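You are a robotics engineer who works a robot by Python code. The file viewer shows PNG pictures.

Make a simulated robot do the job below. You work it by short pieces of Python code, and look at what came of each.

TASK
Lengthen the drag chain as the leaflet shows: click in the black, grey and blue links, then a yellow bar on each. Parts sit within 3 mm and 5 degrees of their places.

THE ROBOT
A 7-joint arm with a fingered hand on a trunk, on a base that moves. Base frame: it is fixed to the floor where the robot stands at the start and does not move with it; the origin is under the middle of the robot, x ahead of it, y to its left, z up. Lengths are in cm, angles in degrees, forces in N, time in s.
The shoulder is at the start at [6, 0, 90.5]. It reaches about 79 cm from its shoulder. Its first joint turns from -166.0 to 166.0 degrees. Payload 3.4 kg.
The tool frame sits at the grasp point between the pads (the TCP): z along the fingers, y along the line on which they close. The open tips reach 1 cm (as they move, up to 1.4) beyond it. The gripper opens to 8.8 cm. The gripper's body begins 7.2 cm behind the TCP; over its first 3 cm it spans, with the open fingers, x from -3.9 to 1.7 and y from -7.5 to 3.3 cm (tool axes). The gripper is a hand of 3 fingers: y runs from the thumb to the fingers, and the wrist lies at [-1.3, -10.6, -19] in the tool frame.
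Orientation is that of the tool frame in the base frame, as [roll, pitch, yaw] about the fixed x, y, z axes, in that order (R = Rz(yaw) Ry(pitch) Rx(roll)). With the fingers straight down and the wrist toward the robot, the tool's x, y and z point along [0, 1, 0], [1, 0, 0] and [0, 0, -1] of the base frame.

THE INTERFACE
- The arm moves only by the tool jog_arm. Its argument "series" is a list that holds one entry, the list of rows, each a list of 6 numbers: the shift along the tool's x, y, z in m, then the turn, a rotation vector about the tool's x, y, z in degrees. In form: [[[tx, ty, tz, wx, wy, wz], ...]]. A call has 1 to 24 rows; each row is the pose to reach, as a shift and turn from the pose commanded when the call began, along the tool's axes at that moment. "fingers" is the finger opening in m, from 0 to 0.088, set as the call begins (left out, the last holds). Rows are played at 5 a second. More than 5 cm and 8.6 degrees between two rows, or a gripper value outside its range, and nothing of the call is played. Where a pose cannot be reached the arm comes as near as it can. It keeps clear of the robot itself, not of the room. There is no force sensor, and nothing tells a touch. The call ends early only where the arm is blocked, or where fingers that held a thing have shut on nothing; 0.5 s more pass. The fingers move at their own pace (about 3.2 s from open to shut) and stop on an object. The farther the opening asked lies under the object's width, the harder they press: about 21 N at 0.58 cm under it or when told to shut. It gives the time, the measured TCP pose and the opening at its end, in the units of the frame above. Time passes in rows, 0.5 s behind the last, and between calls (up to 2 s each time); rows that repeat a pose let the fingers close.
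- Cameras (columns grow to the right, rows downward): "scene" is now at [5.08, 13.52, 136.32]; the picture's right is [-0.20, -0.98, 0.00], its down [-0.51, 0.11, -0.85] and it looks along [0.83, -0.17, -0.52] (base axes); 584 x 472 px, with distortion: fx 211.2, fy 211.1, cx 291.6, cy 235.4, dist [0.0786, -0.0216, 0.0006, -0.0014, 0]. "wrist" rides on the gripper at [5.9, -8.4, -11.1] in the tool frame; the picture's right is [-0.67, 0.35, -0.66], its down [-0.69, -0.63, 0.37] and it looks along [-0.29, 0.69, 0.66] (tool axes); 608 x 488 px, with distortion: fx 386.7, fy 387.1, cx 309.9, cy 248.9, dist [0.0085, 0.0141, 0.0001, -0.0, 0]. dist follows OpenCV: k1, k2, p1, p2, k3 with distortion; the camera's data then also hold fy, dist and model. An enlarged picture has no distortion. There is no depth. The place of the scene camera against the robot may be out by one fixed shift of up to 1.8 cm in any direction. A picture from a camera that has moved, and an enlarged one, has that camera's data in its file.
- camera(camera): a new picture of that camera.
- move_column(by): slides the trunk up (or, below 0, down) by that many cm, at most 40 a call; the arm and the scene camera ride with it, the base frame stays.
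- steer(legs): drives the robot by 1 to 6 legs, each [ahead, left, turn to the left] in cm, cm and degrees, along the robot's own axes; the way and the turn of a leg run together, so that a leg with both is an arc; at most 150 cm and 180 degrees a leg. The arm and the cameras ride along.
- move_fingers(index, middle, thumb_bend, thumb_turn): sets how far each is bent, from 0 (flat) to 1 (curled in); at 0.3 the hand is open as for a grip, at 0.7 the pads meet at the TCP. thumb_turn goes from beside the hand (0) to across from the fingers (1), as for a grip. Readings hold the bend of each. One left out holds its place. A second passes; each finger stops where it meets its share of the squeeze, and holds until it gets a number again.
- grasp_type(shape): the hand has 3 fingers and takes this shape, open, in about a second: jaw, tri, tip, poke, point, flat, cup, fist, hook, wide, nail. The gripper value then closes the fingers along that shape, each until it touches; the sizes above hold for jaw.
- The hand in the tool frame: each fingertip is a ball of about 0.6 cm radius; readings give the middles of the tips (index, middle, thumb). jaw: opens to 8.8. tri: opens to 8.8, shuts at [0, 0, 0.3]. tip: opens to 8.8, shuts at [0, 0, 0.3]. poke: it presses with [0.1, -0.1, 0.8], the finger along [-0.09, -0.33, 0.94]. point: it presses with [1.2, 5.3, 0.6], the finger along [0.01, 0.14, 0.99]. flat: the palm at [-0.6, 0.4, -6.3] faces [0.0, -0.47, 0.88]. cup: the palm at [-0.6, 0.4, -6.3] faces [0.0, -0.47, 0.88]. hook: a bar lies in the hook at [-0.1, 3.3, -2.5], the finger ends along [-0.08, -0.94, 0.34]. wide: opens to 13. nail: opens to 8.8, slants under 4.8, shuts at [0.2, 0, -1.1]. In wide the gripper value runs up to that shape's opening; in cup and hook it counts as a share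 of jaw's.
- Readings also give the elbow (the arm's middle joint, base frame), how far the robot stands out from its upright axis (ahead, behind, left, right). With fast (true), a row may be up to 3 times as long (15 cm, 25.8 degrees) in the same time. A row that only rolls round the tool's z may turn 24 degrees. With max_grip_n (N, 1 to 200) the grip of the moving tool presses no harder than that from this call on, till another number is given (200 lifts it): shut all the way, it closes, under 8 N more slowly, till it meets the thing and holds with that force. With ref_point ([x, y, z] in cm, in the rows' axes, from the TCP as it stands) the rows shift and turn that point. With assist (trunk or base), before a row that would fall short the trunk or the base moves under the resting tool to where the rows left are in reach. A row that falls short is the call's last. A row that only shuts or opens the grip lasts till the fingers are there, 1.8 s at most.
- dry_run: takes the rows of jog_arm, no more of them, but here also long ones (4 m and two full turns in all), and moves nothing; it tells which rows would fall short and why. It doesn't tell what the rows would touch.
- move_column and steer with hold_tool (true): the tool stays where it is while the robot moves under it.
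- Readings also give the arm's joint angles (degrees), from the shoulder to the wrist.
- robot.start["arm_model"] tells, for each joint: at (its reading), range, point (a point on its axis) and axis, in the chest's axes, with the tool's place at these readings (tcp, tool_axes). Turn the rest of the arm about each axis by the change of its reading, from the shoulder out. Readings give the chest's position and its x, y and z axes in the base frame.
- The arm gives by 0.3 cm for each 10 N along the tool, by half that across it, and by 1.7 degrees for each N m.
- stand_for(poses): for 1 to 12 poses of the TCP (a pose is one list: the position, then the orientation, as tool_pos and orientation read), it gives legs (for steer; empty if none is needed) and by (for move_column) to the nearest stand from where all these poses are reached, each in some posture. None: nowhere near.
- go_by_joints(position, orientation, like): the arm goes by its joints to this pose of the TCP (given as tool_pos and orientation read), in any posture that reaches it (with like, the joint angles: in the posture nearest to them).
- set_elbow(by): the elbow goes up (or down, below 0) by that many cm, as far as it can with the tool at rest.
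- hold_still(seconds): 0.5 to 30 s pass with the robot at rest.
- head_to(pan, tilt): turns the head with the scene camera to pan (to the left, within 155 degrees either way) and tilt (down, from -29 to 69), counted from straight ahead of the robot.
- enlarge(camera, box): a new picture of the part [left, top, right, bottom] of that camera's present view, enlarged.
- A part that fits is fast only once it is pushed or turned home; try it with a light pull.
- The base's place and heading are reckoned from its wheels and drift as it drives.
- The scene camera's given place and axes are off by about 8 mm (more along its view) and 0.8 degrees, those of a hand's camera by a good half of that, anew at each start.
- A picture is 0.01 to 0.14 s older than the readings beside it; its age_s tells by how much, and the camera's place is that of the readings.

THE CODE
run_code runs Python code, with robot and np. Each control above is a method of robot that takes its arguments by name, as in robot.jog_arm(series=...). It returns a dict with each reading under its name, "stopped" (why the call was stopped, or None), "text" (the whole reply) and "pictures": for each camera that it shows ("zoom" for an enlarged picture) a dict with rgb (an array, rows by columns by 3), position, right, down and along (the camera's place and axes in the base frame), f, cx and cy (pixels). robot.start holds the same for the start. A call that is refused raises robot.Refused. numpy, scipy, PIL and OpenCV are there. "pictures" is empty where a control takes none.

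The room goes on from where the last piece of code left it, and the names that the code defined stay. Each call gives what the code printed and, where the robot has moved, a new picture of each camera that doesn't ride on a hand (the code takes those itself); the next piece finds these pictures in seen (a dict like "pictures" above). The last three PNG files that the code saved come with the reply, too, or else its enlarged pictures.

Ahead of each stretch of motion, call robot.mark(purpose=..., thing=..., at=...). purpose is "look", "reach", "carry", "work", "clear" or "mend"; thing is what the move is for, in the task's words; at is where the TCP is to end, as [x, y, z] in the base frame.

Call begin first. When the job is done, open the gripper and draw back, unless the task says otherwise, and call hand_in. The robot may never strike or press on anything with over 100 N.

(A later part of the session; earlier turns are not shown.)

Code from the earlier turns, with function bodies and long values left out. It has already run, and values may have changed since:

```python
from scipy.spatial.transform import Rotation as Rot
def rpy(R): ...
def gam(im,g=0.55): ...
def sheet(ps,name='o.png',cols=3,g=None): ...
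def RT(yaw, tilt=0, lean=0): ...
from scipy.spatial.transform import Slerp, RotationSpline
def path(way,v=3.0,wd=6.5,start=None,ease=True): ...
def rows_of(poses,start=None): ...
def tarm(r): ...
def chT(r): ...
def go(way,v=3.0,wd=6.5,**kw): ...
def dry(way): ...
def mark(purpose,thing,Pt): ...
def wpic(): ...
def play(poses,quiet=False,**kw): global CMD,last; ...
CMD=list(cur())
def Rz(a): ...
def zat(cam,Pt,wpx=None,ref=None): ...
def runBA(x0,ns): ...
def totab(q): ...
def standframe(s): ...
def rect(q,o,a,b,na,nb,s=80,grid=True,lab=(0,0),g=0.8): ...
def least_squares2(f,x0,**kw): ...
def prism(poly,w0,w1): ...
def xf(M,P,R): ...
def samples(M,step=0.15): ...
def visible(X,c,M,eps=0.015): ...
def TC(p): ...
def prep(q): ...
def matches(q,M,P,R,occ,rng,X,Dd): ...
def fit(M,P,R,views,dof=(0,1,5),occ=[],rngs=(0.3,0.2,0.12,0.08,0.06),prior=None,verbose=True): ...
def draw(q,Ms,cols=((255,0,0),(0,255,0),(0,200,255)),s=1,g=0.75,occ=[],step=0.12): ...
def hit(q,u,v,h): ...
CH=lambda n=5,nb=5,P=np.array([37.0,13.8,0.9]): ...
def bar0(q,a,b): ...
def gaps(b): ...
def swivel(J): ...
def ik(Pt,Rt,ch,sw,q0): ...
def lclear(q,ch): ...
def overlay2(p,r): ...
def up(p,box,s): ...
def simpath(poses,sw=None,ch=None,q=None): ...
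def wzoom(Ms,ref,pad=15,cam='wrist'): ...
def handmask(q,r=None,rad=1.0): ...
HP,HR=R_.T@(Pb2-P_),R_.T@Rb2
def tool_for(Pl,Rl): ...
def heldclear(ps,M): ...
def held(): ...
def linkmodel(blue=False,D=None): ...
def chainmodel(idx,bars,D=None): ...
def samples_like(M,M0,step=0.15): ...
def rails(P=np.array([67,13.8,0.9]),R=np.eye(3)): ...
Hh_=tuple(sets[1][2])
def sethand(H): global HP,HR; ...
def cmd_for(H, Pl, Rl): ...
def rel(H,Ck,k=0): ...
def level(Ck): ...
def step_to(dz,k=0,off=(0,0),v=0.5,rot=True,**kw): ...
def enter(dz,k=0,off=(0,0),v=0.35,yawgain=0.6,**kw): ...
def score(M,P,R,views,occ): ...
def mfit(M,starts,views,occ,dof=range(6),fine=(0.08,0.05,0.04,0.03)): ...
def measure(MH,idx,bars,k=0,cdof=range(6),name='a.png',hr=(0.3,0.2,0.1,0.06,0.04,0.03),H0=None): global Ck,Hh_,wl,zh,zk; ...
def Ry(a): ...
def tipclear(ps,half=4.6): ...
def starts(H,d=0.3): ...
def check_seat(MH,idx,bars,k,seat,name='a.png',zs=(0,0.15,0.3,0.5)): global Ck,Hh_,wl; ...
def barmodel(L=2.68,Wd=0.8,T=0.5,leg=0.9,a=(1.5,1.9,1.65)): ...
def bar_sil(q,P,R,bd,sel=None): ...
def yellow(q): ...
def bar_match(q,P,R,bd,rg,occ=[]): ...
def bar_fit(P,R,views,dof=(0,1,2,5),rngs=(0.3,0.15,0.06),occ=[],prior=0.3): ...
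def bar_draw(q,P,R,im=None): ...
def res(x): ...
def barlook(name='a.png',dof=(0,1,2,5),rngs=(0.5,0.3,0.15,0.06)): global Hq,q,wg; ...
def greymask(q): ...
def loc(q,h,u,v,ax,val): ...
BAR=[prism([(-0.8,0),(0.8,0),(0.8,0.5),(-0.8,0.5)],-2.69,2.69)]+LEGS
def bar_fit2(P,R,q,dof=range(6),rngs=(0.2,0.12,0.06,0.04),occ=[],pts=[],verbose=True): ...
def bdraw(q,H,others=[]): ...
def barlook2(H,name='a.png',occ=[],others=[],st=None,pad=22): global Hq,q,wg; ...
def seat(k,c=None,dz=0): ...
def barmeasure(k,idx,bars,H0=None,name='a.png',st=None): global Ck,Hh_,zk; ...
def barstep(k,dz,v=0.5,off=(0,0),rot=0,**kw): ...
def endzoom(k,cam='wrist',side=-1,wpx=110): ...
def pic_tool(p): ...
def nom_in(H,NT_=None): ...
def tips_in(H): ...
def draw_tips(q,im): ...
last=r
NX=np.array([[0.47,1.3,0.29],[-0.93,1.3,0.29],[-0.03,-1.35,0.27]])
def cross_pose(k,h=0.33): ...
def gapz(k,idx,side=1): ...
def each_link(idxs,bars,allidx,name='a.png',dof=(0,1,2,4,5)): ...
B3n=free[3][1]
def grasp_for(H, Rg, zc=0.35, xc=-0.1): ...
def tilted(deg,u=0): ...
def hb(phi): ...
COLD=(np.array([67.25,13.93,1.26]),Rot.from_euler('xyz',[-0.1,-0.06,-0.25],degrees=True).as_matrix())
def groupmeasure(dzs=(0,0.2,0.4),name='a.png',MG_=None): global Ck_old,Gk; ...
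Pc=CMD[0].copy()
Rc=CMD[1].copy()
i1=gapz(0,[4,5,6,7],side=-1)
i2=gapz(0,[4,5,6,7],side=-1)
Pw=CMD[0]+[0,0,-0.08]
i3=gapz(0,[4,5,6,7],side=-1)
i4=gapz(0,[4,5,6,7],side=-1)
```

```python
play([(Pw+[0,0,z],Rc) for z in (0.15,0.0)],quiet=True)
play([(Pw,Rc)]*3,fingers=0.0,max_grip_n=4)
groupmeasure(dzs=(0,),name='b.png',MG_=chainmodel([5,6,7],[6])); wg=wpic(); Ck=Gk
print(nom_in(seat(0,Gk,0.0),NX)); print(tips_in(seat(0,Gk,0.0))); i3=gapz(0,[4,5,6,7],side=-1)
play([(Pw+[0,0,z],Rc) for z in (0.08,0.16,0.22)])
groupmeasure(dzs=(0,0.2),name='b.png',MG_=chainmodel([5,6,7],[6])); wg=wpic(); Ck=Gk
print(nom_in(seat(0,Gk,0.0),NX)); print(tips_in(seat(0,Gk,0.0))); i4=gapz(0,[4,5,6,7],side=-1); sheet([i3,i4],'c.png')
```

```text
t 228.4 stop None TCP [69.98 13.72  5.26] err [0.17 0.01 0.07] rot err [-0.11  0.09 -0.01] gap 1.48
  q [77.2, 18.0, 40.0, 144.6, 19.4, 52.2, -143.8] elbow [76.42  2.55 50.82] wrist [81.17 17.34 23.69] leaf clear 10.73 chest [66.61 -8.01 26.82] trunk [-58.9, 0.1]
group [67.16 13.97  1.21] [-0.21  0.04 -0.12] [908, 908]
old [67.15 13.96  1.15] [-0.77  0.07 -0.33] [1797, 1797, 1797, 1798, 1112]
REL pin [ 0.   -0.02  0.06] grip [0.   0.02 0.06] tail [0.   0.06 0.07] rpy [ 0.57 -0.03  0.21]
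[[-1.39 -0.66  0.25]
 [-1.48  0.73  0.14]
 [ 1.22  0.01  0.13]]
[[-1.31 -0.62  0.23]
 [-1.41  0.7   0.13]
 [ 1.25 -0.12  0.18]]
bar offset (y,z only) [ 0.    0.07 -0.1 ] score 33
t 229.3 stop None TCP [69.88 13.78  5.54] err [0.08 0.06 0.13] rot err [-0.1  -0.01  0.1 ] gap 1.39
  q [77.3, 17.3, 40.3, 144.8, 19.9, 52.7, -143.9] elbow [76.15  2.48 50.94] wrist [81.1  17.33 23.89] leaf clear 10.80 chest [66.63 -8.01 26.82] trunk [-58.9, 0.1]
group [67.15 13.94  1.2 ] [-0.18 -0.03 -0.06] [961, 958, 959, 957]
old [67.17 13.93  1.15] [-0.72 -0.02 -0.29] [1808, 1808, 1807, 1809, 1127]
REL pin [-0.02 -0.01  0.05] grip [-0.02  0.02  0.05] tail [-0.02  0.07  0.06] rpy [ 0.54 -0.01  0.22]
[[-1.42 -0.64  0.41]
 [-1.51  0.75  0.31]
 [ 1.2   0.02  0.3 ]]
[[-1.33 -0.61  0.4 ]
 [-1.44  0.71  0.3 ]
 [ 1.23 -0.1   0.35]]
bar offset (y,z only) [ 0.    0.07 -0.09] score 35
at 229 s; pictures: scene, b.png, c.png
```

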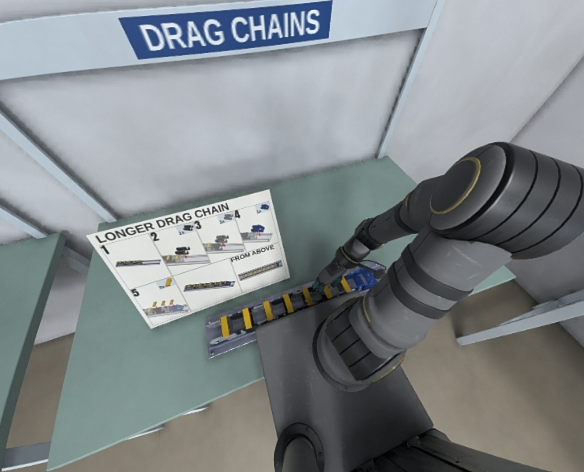

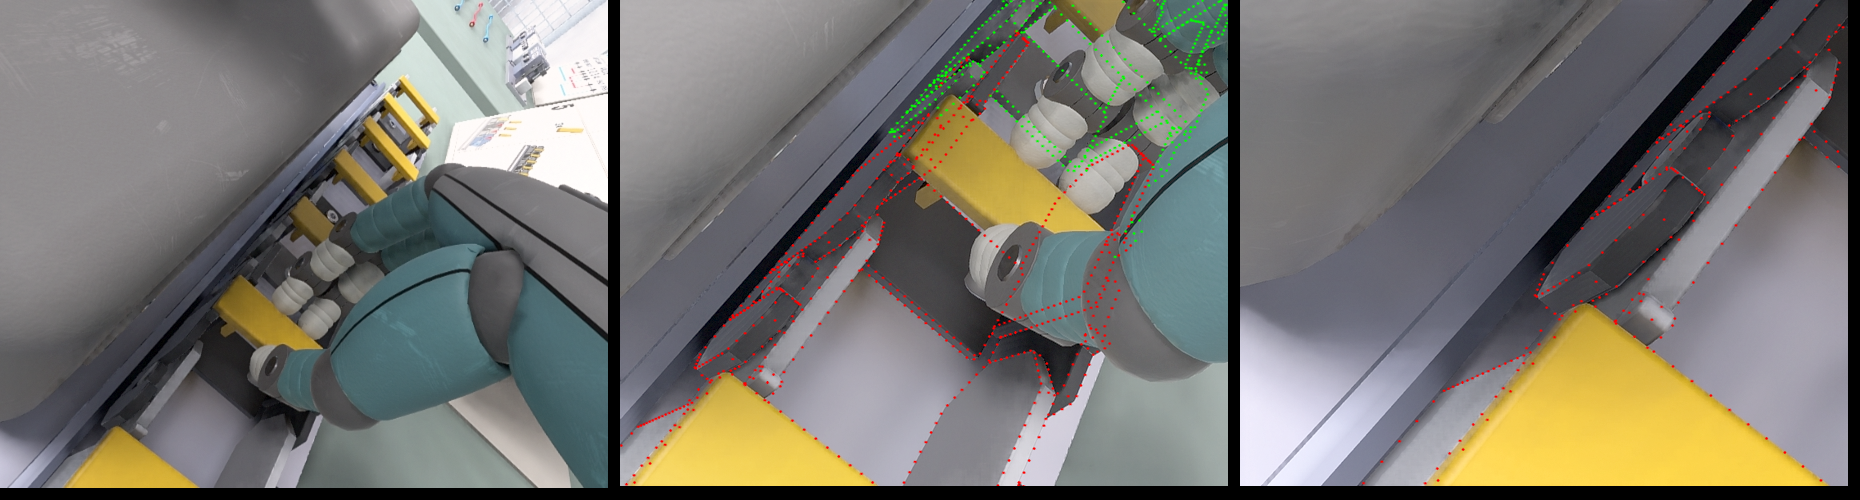

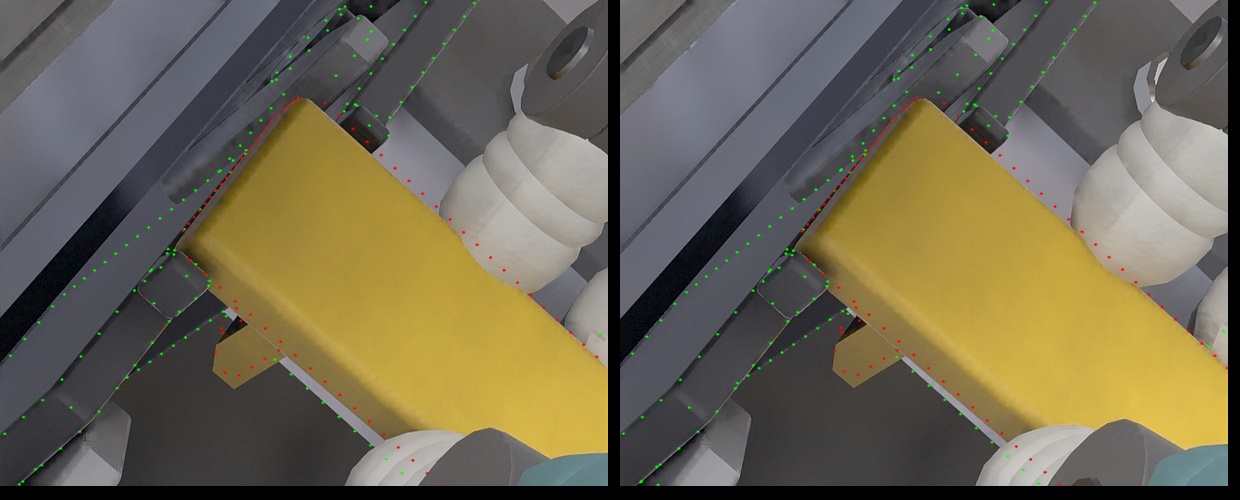

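```python
z2=zat('scene',seat(0,Gk)[0],30); z3=zat('wrist',seat(0,Gk)[0],110)
sheet([gam(z2['rgb'],.8),gam(z3['rgb'],.8)],'a.png'); print(last['text'])
```

```text
time: 229.3
tool_pos: [92.11, -52.66, 90.3]
orientation: [178.0, -4.6, -151.4]
finger_gap: 1.39
shape: jaw
bend: [0.65, 0.65, 0.64, 1.0]
fingertips: [[0.44, 1.21, 0.3], [-0.89, 1.23, 0.3], [0.1, -1.37, 0.23]]
joint angles: [77.3, 17.3, 40.3, 144.8, 19.9, 52.7, -143.9]
elbow: [84.45, -63.16, 135.64]
joints allow a turn about the tool's z of: [0.0, -70.0]
trunk travel left (down, up): [-58.9, 0.1]
robot x, y, heading: [71.05, -58.45, 24.7]
stands out: [30.5, 27.0, 27.1, 27.4]
chest position: [70.97, -58.84, 111.58]
chest axes: [[0.9073, 0.4205, 0.0005], [-0.4205, 0.9073, -0.0001], [-0.0005, -0.0002, 1.0]]
head pan, tilt: [-20.0, 56.0]
at 229 s; pictures: a.png
```

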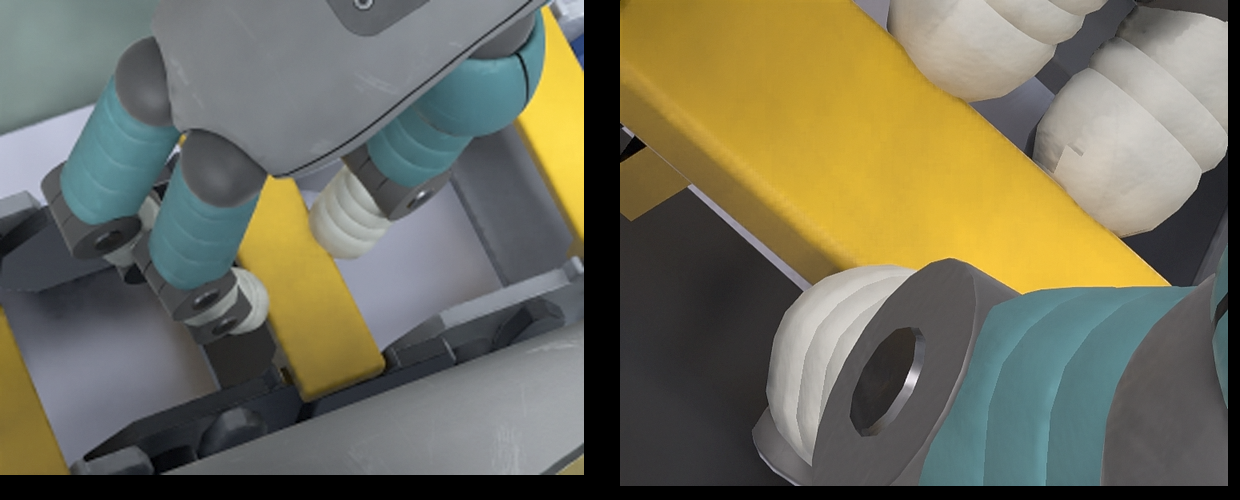

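```python
print('swivel',swivel(tarm(last)))
ch=chT(last)
for yw,tl,ln in [(118,0,-8),(121,0,-8),(118,2,-6),(115,2,-6),(121,2,-8),(124,2,-9),(115,3,-5)]:
    Rg=RT(yw,tl,ln); Pg=grasp_for(B3n,Rg); s=''
    for sw in (10,0,-15,-30):
        qq,e=ik(Pg,Rg,ch,sw,np.array([0,78,0,34,35,84,-132.])); s+=' | sw%d J4 %.0f e%.2f leaf %.1f'%(sw,qq[3],e,lclear(qq,ch))
    print(yw,tl,ln,s)
```

```text
swivel -11.184862572573191
118 0 -8  | sw10 J4 39 e0.00 leaf 1.3 | sw0 J4 39 e0.00 leaf 2.3 | sw-15 J4 39 e0.00 leaf 3.6 | sw-30 J4 39 e0.00 leaf 4.8
121 0 -8  | sw10 J4 34 e0.00 leaf 1.2 | sw0 J4 34 e0.00 leaf 2.1 | sw-15 J4 34 e0.00 leaf 3.3 | sw-30 J4 34 e0.00 leaf 4.4
118 2 -6  | sw10 J4 28 e0.00 leaf 1.6 | sw0 J4 28 e0.00 leaf 2.4 | sw-15 J4 28 e0.00 leaf 3.4 | sw-30 J4 28 e0.00 leaf 4.4
115 2 -6  | sw10 J4 35 e0.00 leaf 1.7 | sw0 J4 35 e0.00 leaf 2.5 | sw-15 J4 35 e0.00 leaf 3.8 | sw-30 J4 35 e0.00 leaf 4.9
121 2 -8  | sw10 J4 28 e0.00 leaf 1.7 | sw0 J4 28 e0.00 leaf 2.4 | sw-15 J4 28 e0.00 leaf 3.5 | sw-30 J4 28 e0.00 leaf 4.5
124 2 -9  | sw10 J4 23 e0.00 leaf 1.7 | sw0 J4 23 e0.00 leaf 2.3 | sw-15 J4 23 e0.00 leaf 3.3 | sw-30 J4 23 e0.00 leaf 4.1
115 3 -5  | sw10 J4 29 e0.00 leaf 1.9 | sw0 J4 29 e0.00 leaf 2.6 | sw-15 J4 29 e0.00 leaf 3.7 | sw-30 J4 29 e0.00 leaf 4.7
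at 229 s; pictures: none, as the robot has not moved
```

```python
Rg=RT(117,0,-7); Pg=grasp_for(B3n,Rg); print(Pg)
way=[(CMD[0]+[0.1,0.2,2.2],CMD[1]),(np.array([71,24,11.5]),RT(100,1,0)),(np.array([69.5,41,11]),RT(112,0,-5)),(np.array([62.5,49.8,7]),Rg)]
ps=path(way,v=3.0)
for sw in (10,-11,-25): simpath(ps,sw=sw)
tipclear(ps,half=2.6)
dry(way+[(Pg+[0,0,2.2],Rg),(Pg,Rg)])
```

```text
[56.85 50.08  1.78]
min leaf clearance 3.74, max ik err 0.00 end q [   2.   69.  -11.   41.   43.   90. -134.]
min leaf clearance 3.74, max ik err 0.00 end q [  10.   69.   12.   41.   23.   86. -129.]
min leaf clearance 3.74, max ik err 0.00 end q [  16.   71.   27.   41.   10.   85. -124.]
tips to leaflet 5.8
every row is in reach
fingertips at the last pose, as now bent (base frame): [[118.5, -25.3, 86.2], [119.3, -24.2, 86.4], [120.8, -26.5, 86.4]]
at 229 s; pictures: scene
```

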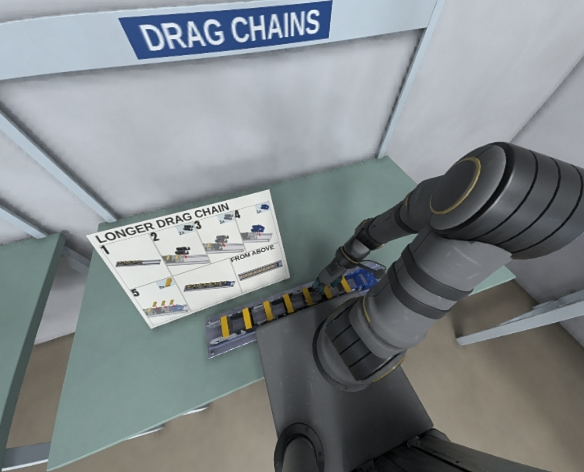

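```python
mark('clear','yellow bar',way[0][0])
play([tuple(CMD)]*1,fingers=0.035,max_grip_n=15)
assert last['finger_gap']>2.2
mark('reach','yellow bar',Pg)
play(ps); print('swivel',swivel(tarm(last)))
Hq=B3n; barlook(rngs=(1.0,0.5,0.3,0.15,0.06))
```

```text
t 230.7 stop None TCP [69.93 13.95  5.5 ] err [0.13 0.24 0.09] rot err [-0.11  0.09 -0.01] gap 3.55
  q [77.4, 17.2, 40.4, 144.8, 20.0, 52.8, -143.9] elbow [76.09  2.45 50.96] wrist [81.08 17.33 23.93] leaf clear 10.80 chest [66.61 -8.01 26.82] trunk [-58.9, 0.1]
t 235.0 stop None TCP [62.68 50.07  7.04] err [0.18 0.27 0.04] rot err [-0.14  0.27  0.14] gap 3.58
  q [19.4, 74.0, 38.6, 38.9, -1.5, 86.1, -120.9] elbow [72.95 23.21 31.44] wrist [72.61 53.99 26.02] leaf clear 9.67 chest [66.41 -7.88 26.82] trunk [-58.9, 0.1]
swivel -36.83887540059687
bar P [57.13 50.28  1.17] rpy [ 0.   0.  36.4] n [99] med 0.21 sd [0.02 0.   0.02 0.1 ]
at 235 s; pictures: scene, a.png
```

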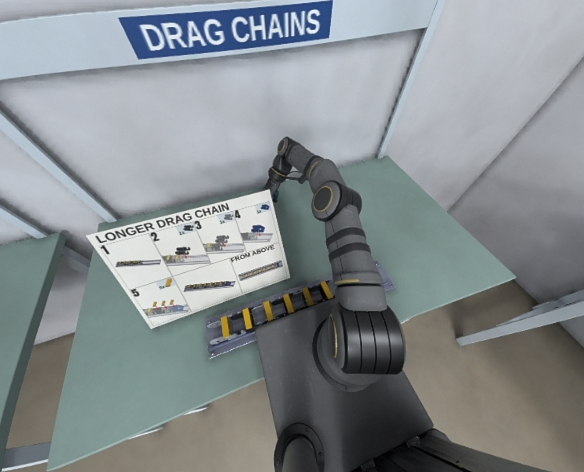

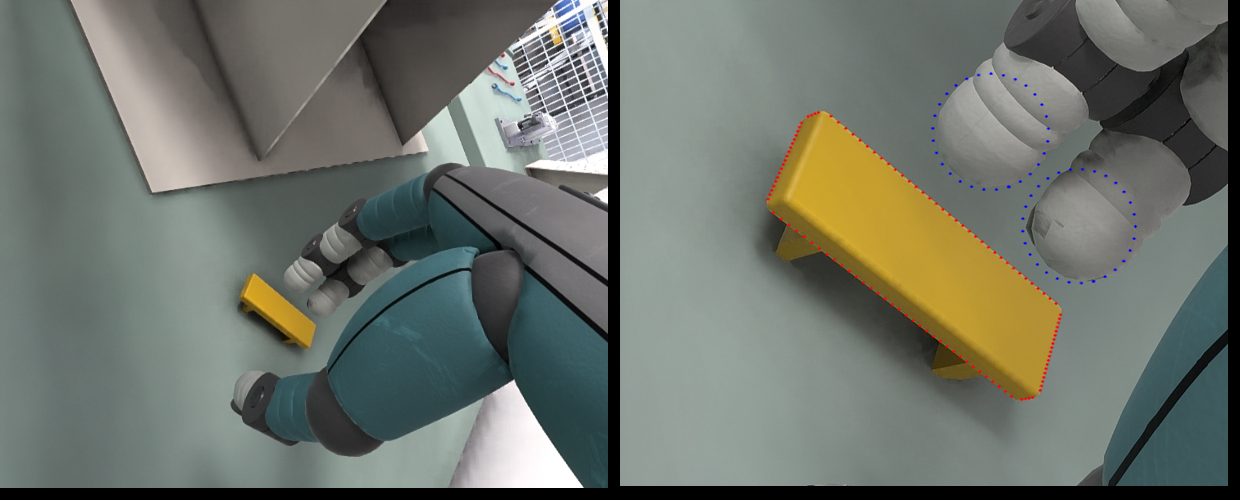

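```python
B3n=Hq
Rg=RT(121,0,-7); Pg=grasp_for(B3n,Rg,zc=0.35)-[0.1,0.15,0]; print(Pg)
way=[(Pg+[0.3,0,2.2],Rg),(Pg,Rg)]
ps=path(way,v=1.5); simpath(ps); simpath(ps,sw=-15); tipclear(ps,half=2.6)
txt=robot.dry_run(series=[rows_of(way+[(Pg+[0,0.3,-0.3],Rg)])])['text']; print(txt)
if txt.startswith('every'):
    mark('reach','yellow bar',Pg)
    play(ps); barlook(rngs=(0.4,0.3,0.15,0.06)); print(nom_in(Hq,NX)); print(tips_in(Hq))
```

```text
[57.07 50.    1.8 ]
min leaf clearance 4.78, max ik err 0.00 end q [  11.   82.   37.   33.   -2.   83. -122.]
min leaf clearance 3.22, max ik err 0.00 end q [   5.   79.   15.   33.   20.   84. -128.]
tips to leaflet 16.9
every row is in reach
fingertips at the last pose, as now bent (base frame): [[117.8, -24.9, 85.9], [118.6, -23.7, 86.1], [122.0, -27.1, 86.1]]
t 237.1 stop None TCP [57.07 50.09  1.92] err [0.   0.09 0.13] rot err [-0.46  0.19 -0.35] gap 3.58
  q [10.5, 82.9, 37.8, 30.4, -2.7, 84.7, -121.9] elbow [69.09 24.31 27.37] wrist [66.75 54.79 20.85] leaf clear 4.68 chest [66.39 -7.88 26.82] trunk [-58.9, 0.1]
bar P [57.   50.38  1.29] rpy [ 0.   0.  36.3] n [67] med 0.04 sd [0.03 0.   0.03 0.11]
[[-1.4  -0.58  0.36]
 [-1.27  0.8   0.53]
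 [ 1.28 -0.35  0.43]]
[[-2.45 -0.54  0.39]
 [-2.26  0.88  0.53]
 [ 2.38 -0.54  0.5 ]]
at 237 s; pictures: scene, a.png
```

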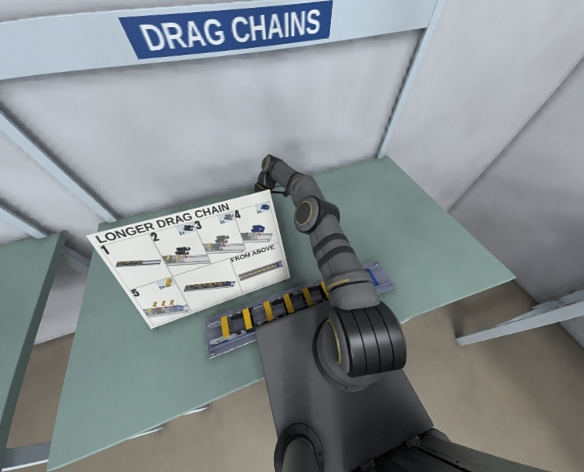

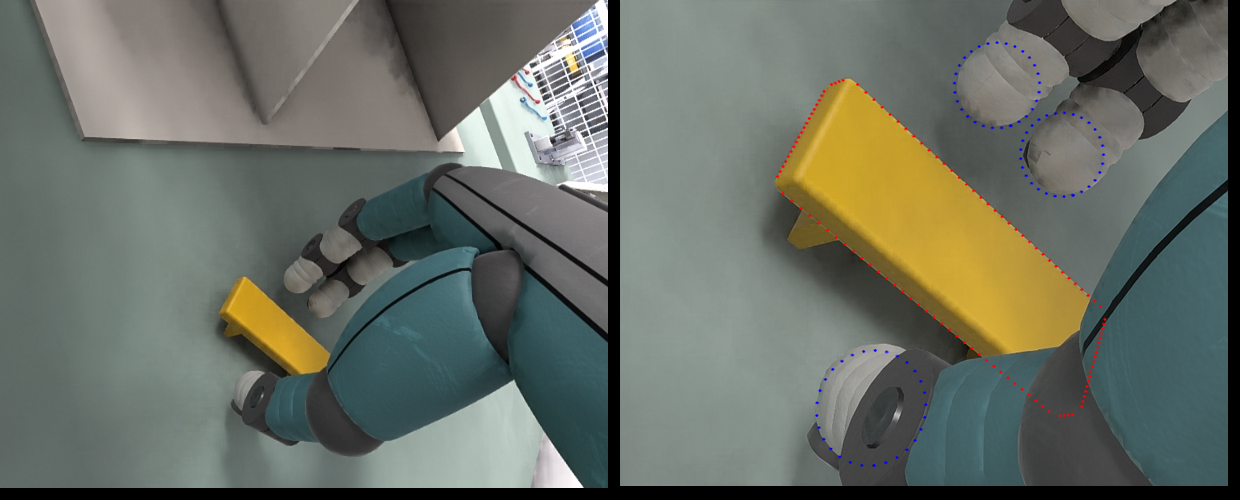

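```python
T=(CMD[0]+[-0.03,0.04,-0.15],CMD[1])
play([T]*6,fingers=0.0,max_grip_n=15)
Hb=barlook2((Hq[0],Rz(-8)@Hq[1])); print(nom_in(Hb,NX)); sethand(Hb); print(HP,rpy(HR))
S=seat(2,COLD,2.2); Thov=tool_for(*S); print(Thov[0],rpy(Thov[1]))
S_=tool_for(*seat(2,COLD,-0.9))
Rmid=Slerp([0,1],Rot.from_matrix([CMD[1],Thov[1]]))
way=[(CMD[0]+[0.3,-0.1,1.8],CMD[1]),(np.array([64,48.8,7.5]),Rmid(0.15).as_matrix()),(np.array([74,37,11]),Rmid(0.5).as_matrix()),(Thov[0]+[-0.5,2.0,2.2],Thov[1]),Thov]
ps=path(way,v=3.0)
for sw in (0,-15,-30): simpath(ps+[S_],sw=sw)
heldclear(ps,BAR); dry(way+[S_])
```

```text
t 238.8 stop None TCP [57.03 50.18  1.78] err [-0.02  0.14  0.14] rot err [-0.38  0.24 -0.35] gap 1.41
  q [10.3, 83.3, 37.8, 29.9, -2.7, 84.8, -122.0] elbow [69.   24.32 27.19] wrist [66.71 54.81 20.68] leaf clear 4.63 chest [66.39 -7.88 26.82] trunk [-58.9, 0.1]
bar P [57.27 50.57  1.34] rpy [ 0.51 -1.39 31.16] n 54 37 score 74 sd [0.03 0.01 0.03 0.44 0.44 0.34]
tips [-1.41 -0.77  0.16 -1.43  0.67  0.33  1.26 -0.17  0.21]
[[-1.79 -0.7   0.2 ]
 [-1.78  0.69  0.35]
 [ 0.86 -0.23  0.2 ]]
[-0.16 -0.42  0.46] [173.71   1.72 -90.72]
[81.84 13.67  7.5 ] [178.27   6.17 -90.97]
min leaf clearance 2.18, max ik err 0.00 end q [  62.   23.    0.  130.   26.   62. -172.]
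min leaf clearance 3.38, max ik err 0.00 end q [  94.   28.   34.  130.   11.   58. -158.]
min leaf clearance 4.43, max ik err 0.00 end q [ 113.   38.   54.  130.   -6.   57. -143.]
held part to leaflet 14.0
every row is in reach
fingertips at the last pose, as now bent (base frame): [[96.3, -63.0, 88.9], [97.6, -62.3, 89.1], [97.8, -65.2, 89.0]]
at 239 s; pictures: scene, a.png
```

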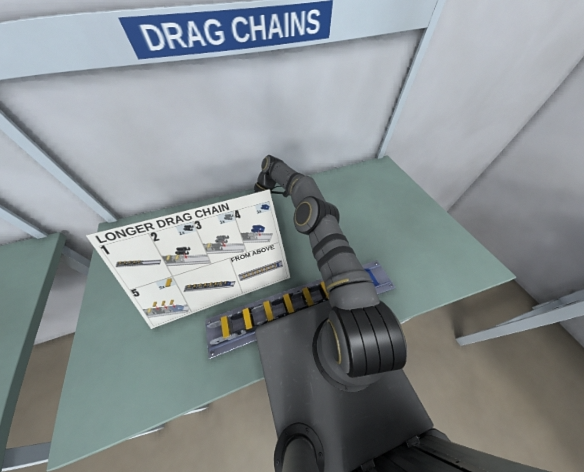

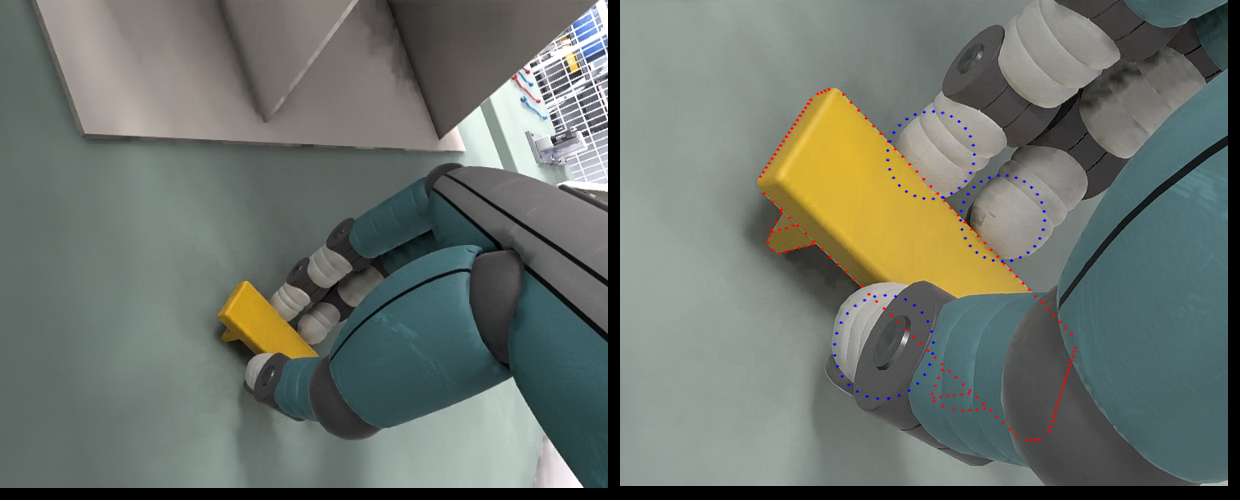

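```python
print(last['text'])
mark('carry','yellow bar',tool_for(*seat(2,COLD,0))[0])
play([(CMD[0]+[0,0,z],CMD[1]) for z in (0.1,0.5,1.0)],fingers=0.0,max_grip_n=16)
Hb=barlook2(held()); print(nom_in(Hb,NX)); sethand(Hb); print(HP,rpy(HR)); print(last['text'])
```

```text
time: 238.8
tool_pos: [119.76, -25.72, 86.54]
orientation: [179.6, 6.8, -124.6]
finger_gap: 1.41
shape: jaw
bend: [0.68, 0.67, 0.61, 1.0]
fingertips: [[0.54, 0.91, 0.31], [-0.91, 0.95, 0.3], [-0.1, -1.75, 0.25]]
joint angles: [10.3, 83.3, 37.8, 29.9, -2.7, 84.8, -122.0]
elbow: [101.47, -47.72, 112.04]
joints allow a turn about the tool's z of: [240.0, 0.0]
trunk travel left (down, up): [-58.9, 0.1]
robot x, y, heading: [71.05, -58.44, 24.7]
stands out: [67.1, 27.0, 27.1, 27.4]
chest position: [70.99, -58.57, 111.58]
chest axes: [[0.9073, 0.4205, -0.0002], [-0.4205, 0.9073, -0.0005], [0.0, 0.0005, 1.0]]
head pan, tilt: [-20.0, 56.0]
t 239.8 stop None TCP [57.13 50.1   2.72] err [0.09 0.07 0.08] rot err [-0.38  0.24 -0.35] gap 1.03
  q [10.7, 81.9, 37.9, 30.9, -2.5, 85.1, -121.5] elbow [69.17 24.29 27.83] wrist [66.77 54.83 21.64] leaf clear 4.69 chest [66.39 -7.88 26.82] trunk [-58.9, 0.1]
bar P [57.43 50.57  2.1 ] rpy [-15.66  -4.85  30.81] n 41 53 score 70 sd [0.03 0.01 0.03 0.37 0.42 0.34]
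tips [-1.36 -0.54  0.26 -1.04  0.7   0.84  1.04 -0.2   0.36]
[[-1.7  -0.64  0.28]
 [-1.69  0.65  0.81]
 [ 0.94 -0.12  0.26]]
[-0.18 -0.49  0.64] [157.51   5.19 -90.78]
time: 239.8
tool_pos: [119.74, -25.85, 87.48]
orientation: [179.6, 6.8, -124.6]
finger_gap: 1.03
shape: jaw
bend: [0.68, 0.7, 0.62, 1.0]
fingertips: [[0.38, 0.96, 0.31], [-0.99, 0.66, 0.22], [0.0, -1.43, 0.14]]
joint angles: [10.7, 81.9, 37.9, 30.9, -2.5, 85.1, -121.5]
elbow: [101.04, -47.66, 112.6]
joints allow a turn about the tool's z of: [240.0, 0.0]
trunk travel left (down, up): [-58.9, 0.1]
robot x, y, heading: [71.05, -58.44, 24.7]
stands out: [67.1, 27.0, 27.1, 27.4]
chest position: [70.99, -58.57, 111.58]
chest axes: [[0.9073, 0.4205, -0.0002], [-0.4205, 0.9073, -0.0005], [0.0, 0.0006, 1.0]]
head pan, tilt: [-20.0, 56.0]
at 240 s; pictures: scene, a.png
```

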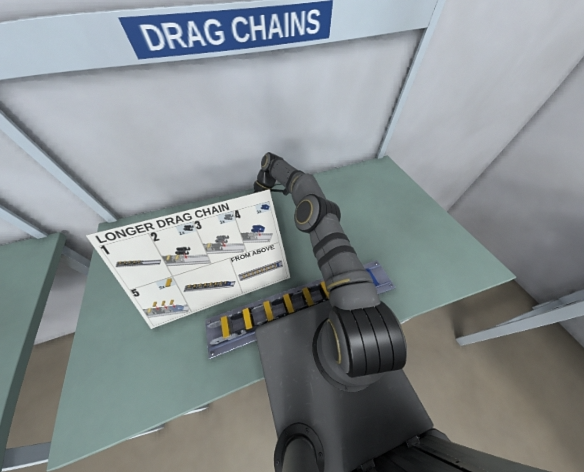

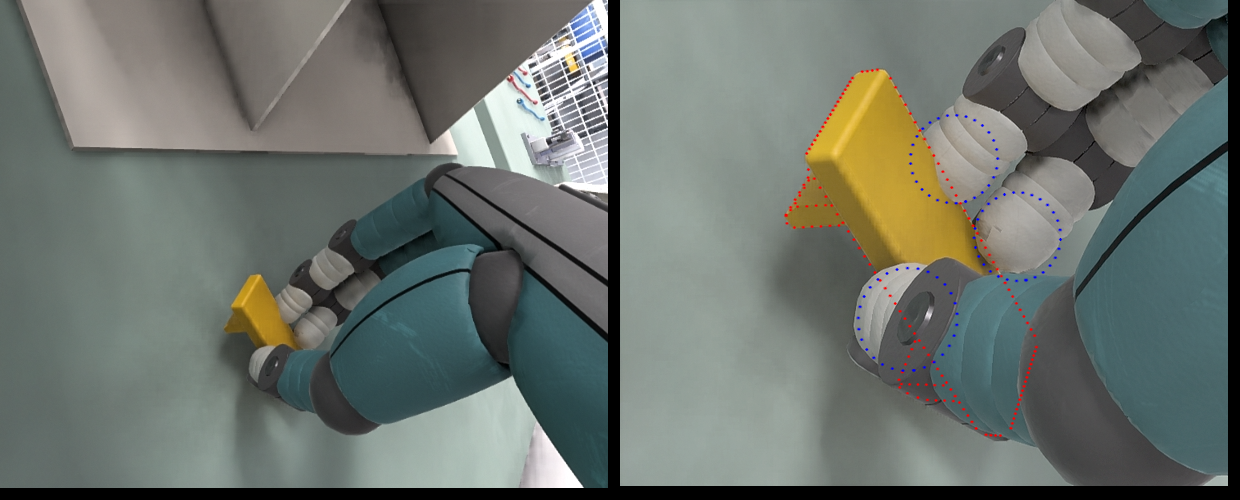

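```python
P_0,R_0=CMD[0].copy(),CMD[1].copy()
Rg=RT(117,0,-4)
print(robot.dry_run(series=[rows_of([(P_0+[0,0,-1.1],R_0),(P_0+[0.2,0.2,-1.2],Rg),(P_0+[0.2,0.6,-1.4],Rg)])])['text'])
mark('mend','yellow bar',P_0+[0,0,-1.0])
play([(P_0+[0,0,-z],R_0) for z in (0.2,0.45,0.7)],fingers=0.0,max_grip_n=4)
play([(P_0+[0,0,-z],R_0) for z in (0.8,0.9,0.95)],fingers=0.033)
Hq=(np.array([57.3,50.55,1.25]),Rz(31)); barlook(rngs=(0.5,0.3,0.15,0.06)); print(nom_in(Hq,NX)); print(tips_in(Hq))
```

```text
would fall short: row 3 (row 3: the arm is stretched; short by 0.4 cm and 0.0 degrees; the last pose is in reach with the trunk moved by -5.0 cm; with assist the robot looks for a place from which the rows are in reach)
fingertips at the last pose, as now bent (base frame): [[119.4, -25.5, 85.7], [120.4, -24.6, 85.9], [121.5, -26.6, 85.8]]
t 241.0 stop None TCP [57.23 49.94  2.09] err [ 0.18 -0.1   0.15] rot err [-0.24  0.2  -0.16] gap 1.15
  q [11.1, 82.1, 37.9, 32.0, -2.6, 84.1, -122.0] elbow [69.37 24.23 27.75] wrist [66.82 54.64 21.  ] leaf clear 4.83 chest [66.41 -7.92 26.82] trunk [-58.9, 0.1]
t 242.2 stop None TCP [57.22 50.01  1.79] err [ 0.18 -0.03  0.1 ] rot err [-0.32  0.15 -0.26] gap 3.02
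  q [10.7, 82.9, 37.8, 30.9, -2.6, 84.3, -122.1] elbow [69.18 24.3  27.37] wrist [66.78 54.73 20.65] leaf clear 4.75 chest [66.39 -7.88 26.82] trunk [-58.9, 0.1]
bar P [57.5  50.5   1.06] rpy [ 0.    0.   28.81] n [62] med 0.02 sd [0.03 0.   0.03 0.13]
[[-1.71 -0.72  0.2 ]
 [-1.75  0.67  0.36]
 [ 0.93 -0.14  0.27]]
[[-2.6  -0.78  0.17]
 [-2.66  0.56  0.36]
 [ 2.   -0.17  0.16]]
at 242 s; pictures: scene, a.png
```

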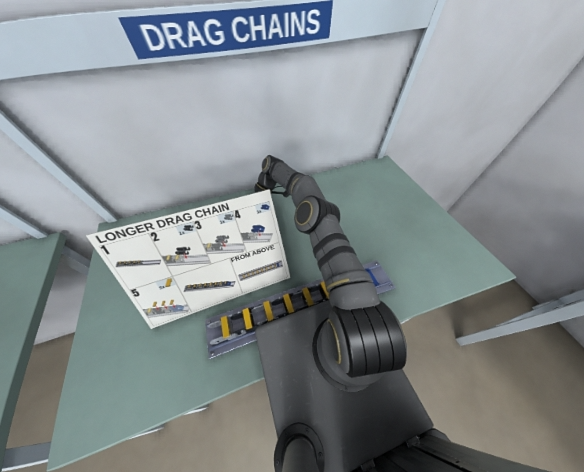

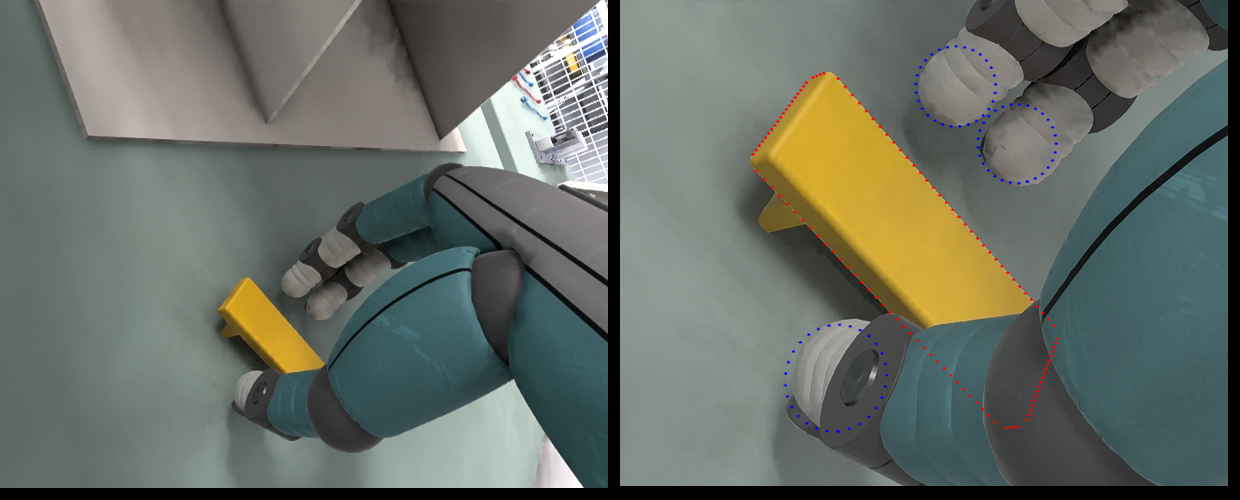

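```python
Rg=RT(115.5,0,-4)
pv=np.array([-0.1,-0.03,0.29]); Pn=CMD[0]+CMD[1]@pv+Hq[1]@[0.2,0.0,-0.06]-Rg@pv
txt=robot.dry_run(series=[rows_of([(Pn,Rg),(Pn+[0,0.15,-0.15],Rg)])])['text']; print(txt)
if txt.startswith('every'):
    go([(Pn,Rg)],v=0.5,wd=2.5); barlook(rngs=(0.3,0.15,0.06)); print(nom_in(Hq,NX)); print(tips_in(Hq))
```

```text
every row is in reach
fingertips at the last pose, as now bent (base frame): [[118.0, -24.9, 85.9], [118.9, -23.8, 86.0], [121.9, -27.4, 86.0]]
t 243.9 stop None TCP [57.39 50.23  1.74] err [0.19 0.08 0.1 ] rot err [-0.18  0.14 -0.18] gap 3.15
  q [10.7, 82.7, 37.0, 30.9, -2.0, 83.2, -116.4] elbow [69.23 24.29 27.43] wrist [66.97 54.73 20.71] leaf clear 4.84 chest [66.4  -7.88 26.82] trunk [-58.9, 0.1]
bar P [57.54 50.53  1.23] rpy [ 0.    0.   28.82] n [64] med 0.03 sd [0.03 0.   0.03 0.12]
[[-1.47 -0.65  0.16]
 [-1.38  0.74  0.25]
 [ 1.21 -0.32  0.21]]
[[-2.37 -0.62  0.13]
 [-2.29  0.72  0.25]
 [ 2.16 -0.38  0.17]]
at 244 s; pictures: scene, a.png
```

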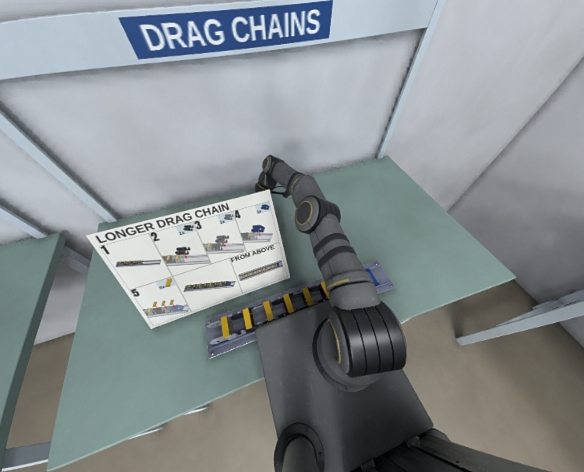

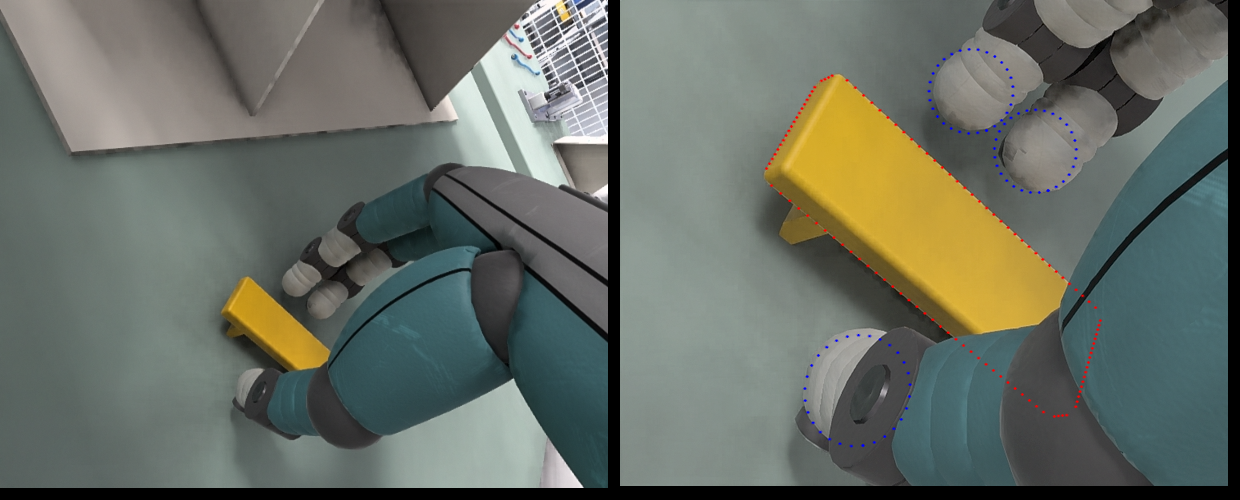

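```python
play([tuple(CMD)]*7,fingers=0.0,max_grip_n=15)
Hb=barlook2((Hq[0],Rz(-5)@Hq[1])); print(nom_in(Hb,NX)); sethand(Hb); print(HP,rpy(HR)); print(last['fingertips'])
```

```text
t 246.4 stop None TCP [57.36 50.24  1.74] err [0.17 0.1  0.1 ] rot err [-0.18  0.14 -0.18] gap 1.01
  q [10.6, 82.8, 37.0, 30.7, -2.0, 83.3, -116.4] elbow [69.17 24.3  27.39] wrist [66.93 54.75 20.69] leaf clear 4.79 chest [66.39 -7.88 26.82] trunk [-58.9, 0.1]
bar P [57.52 50.55  1.34] rpy [ 0.43 -1.78 22.94] n 35 38 score 63 sd [0.03 0.01 0.03 0.46 0.74 0.41]
tips [-1.19 -0.64  0.06 -1.29  0.69  0.14  1.05 -0.3   0.12]
[[-1.4  -0.81  0.09]
 [-1.46  0.58  0.17]
 [ 1.23 -0.21  0.05]]
[-0.19 -0.27  0.41] [176.54   2.14 -87.76]
[[0.31, 1.08, 0.32], [-1.03, 1.13, 0.32], [0.05, -1.17, 0.2]]
at 246 s; pictures: scene, a.png
```

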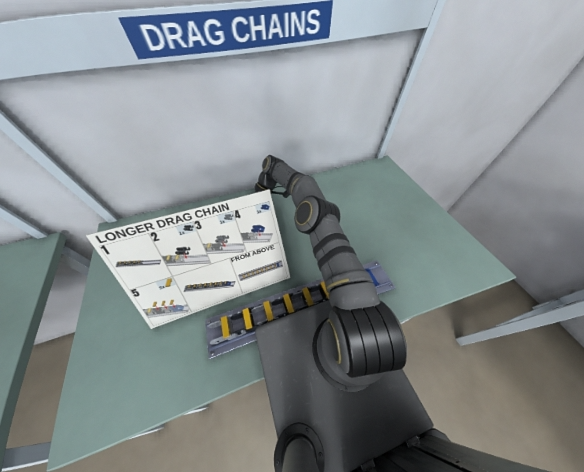

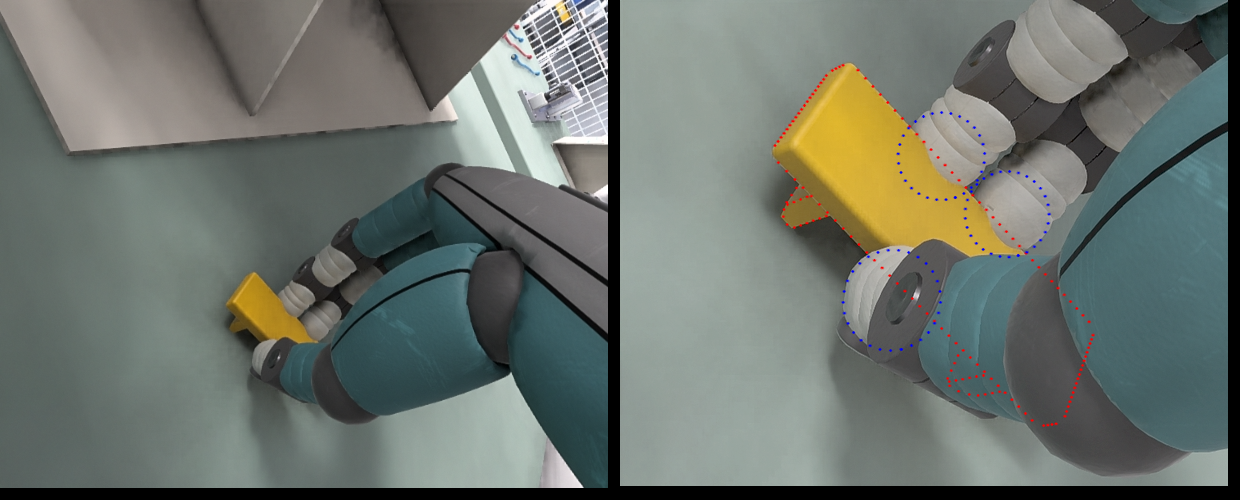

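```python
CK0=(COLD[0]+[-0.1,0.03,-0.02],Rz(-0.2))
S=seat(2,CK0,2.0); Thov=tool_for(*S); print(Thov[0],rpy(Thov[1]))
S_=tool_for(*seat(2,CK0,-0.9))
Rmid=Slerp([0,1],Rot.from_matrix([CMD[1],Thov[1]]))
way=[(CMD[0]+[0.3,-0.1,1.8],CMD[1]),(np.array([64,48.8,7.5]),Rmid(0.15).as_matrix()),(np.array([74,37,11]),Rmid(0.5).as_matrix()),(Thov[0]+[-0.5,2.0,2.2],Thov[1]),Thov]
ps=path(way,v=3.0); simpath(ps,sw=-15)
txt=robot.dry_run(series=[rows_of(way+[S_])])['text']; print(txt)
if txt.startswith('every'):
    mark('carry','yellow bar',tool_for(*seat(2,CK0,0))[0])
    play(ps)
    d,a=barmeasure(2,[4,5,6,7],[4,5,6]); print(Ck[0],rpy(Ck[1])); print(nom_in(Hh_,NX))
```

```text
[81.9  13.68  7.22] [178.     3.54 -87.96]
min leaf clearance 3.42, max ik err 0.00 end q [  96.   24.   39.  129.    8.   65. -154.]
every row is in reach
fingertips at the last pose, as now bent (base frame): [[96.4, -62.8, 88.9], [97.6, -62.2, 89.0], [97.7, -64.7, 88.9]]
t 251.4 stop None TCP [81.92 13.74  7.31] err [0.02 0.05 0.09] rot err [-0.44 -0.01 -0.24] gap 0.91
  q [93.0, 23.3, 36.3, 128.5, 9.7, 65.1, -154.7] elbow [79.56 -0.54 49.68] wrist [93.32 14.44 25.95] leaf clear 19.91 chest [66.6  -7.96 26.82] trunk [-58.9, 0.1]
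fit P [67.17 14.    1.21] rpy [ 0.13  0.13 -0.11] n [655, 1417] rms 0.64
bar P [82.16 14.12  6.87] rpy [-0.7   0.63  9.26] n 35 37 score 56 sd [0.03 0.02 0.03 0.49 0.5  0.39]
tips [-1.3  -0.72  0.07 -1.34  0.74  0.22  1.05 -0.18  0.08]
REL [-0.02  0.16  2.13] [-0.85  0.52  9.38]
[67.17 14.    1.21] [ 0.13  0.13 -0.11]
[[-1.54 -0.63  0.11]
 [-1.36  0.76  0.21]
 [ 1.15 -0.47  0.09]]
at 251 s; pictures: scene, a.png
```

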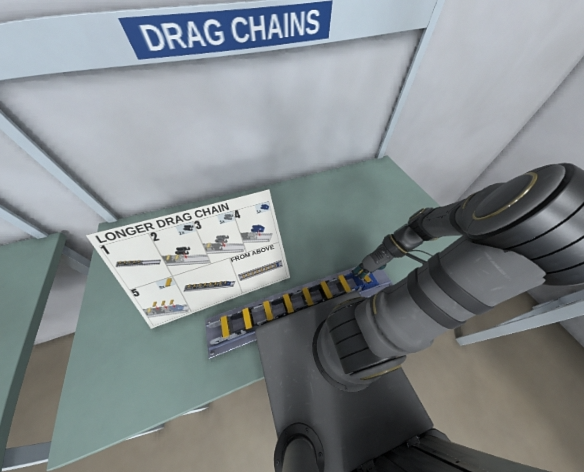

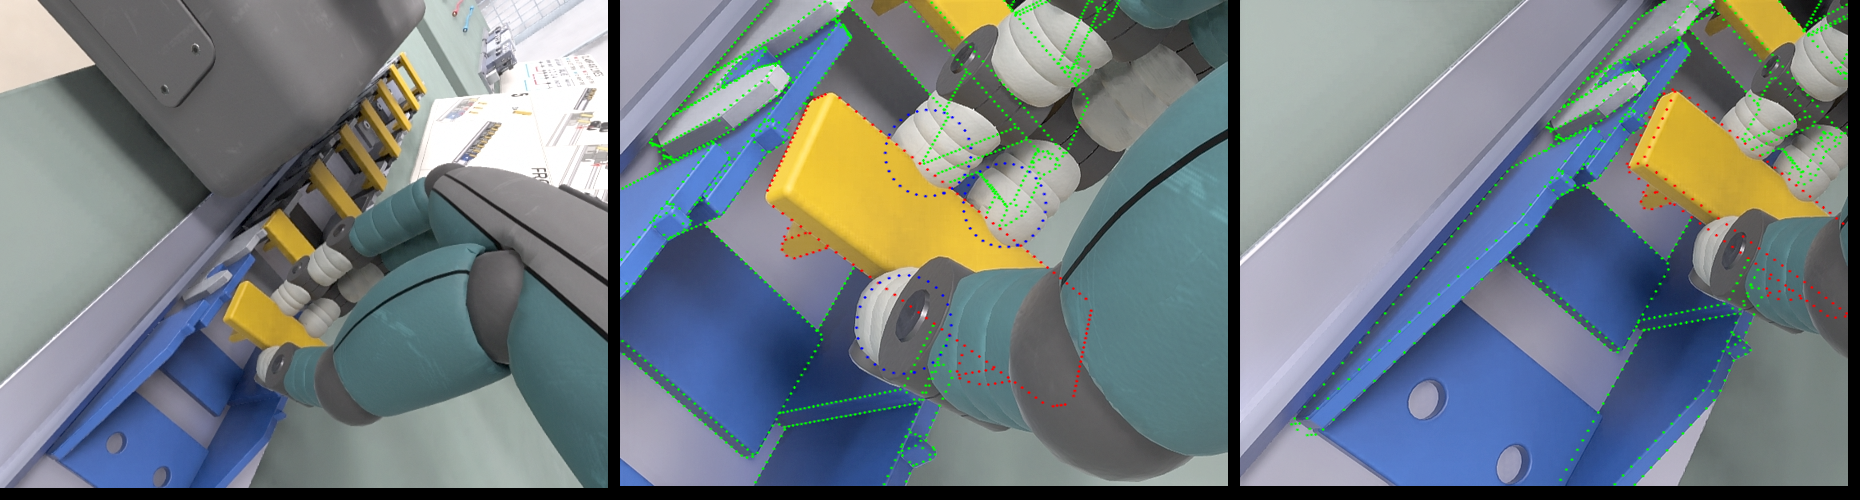

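```python
CK0=(Ck[0].copy(),Rz(rpy(Ck[1])[2]))
S=seat(2,Ck,1.1); t=cmd_for(Hh_,S[0]+S[1]@[0.05,-0.02,0],S[1]); print(t[0]-CMD[0])
Rmid=Slerp([0,1],Rot.from_matrix([CMD[1],t[1]]))
go([(np.r_[t[0][:2],CMD[0][2]-0.6],Rmid(0.9).as_matrix()),t],v=0.5,wd=4)
d,a=barmeasure(2,[4,5,6,7],[4,5,6]); print(Ck[0],rpy(Ck[1])); print(nom_in(Hh_,NX))
```

```text
[-0.01 -0.13 -1.04]
t 252.9 stop None TCP [81.97 13.6   6.37] err [0.08 0.05 0.19] rot err [-0.2   0.22  0.03] gap 0.95
  q [95.6, 23.2, 35.0, 131.3, 14.4, 59.9, -154.1] elbow [79.6  -1.19 49.69] wrist [93.16 12.25 24.94] leaf clear 19.45 chest [66.6  -7.96 26.82] trunk [-58.9, 0.1]
fit P [67.18 13.89  1.27] rpy [ 0.17  0.09 -0.06] n [534, 1312] rms 0.62
bar P [82.31 13.79  5.94] rpy [ 2.27  1.86 -6.95] n 32 38 score 57 sd [0.03 0.02 0.03 0.52 0.62 0.38]
tips [-1.23 -0.72  0.03 -1.31  0.7   0.06  1.02 -0.23  0.1 ]
REL [ 0.12 -0.07  1.12] [ 2.12  1.75 -6.9 ]
[67.18 13.89  1.27] [ 0.17  0.09 -0.06]
[[-1.48 -0.66  0.06]
 [-1.48  0.74  0.11]
 [ 1.17 -0.17  0.1 ]]
at 253 s; pictures: scene, a.png
```

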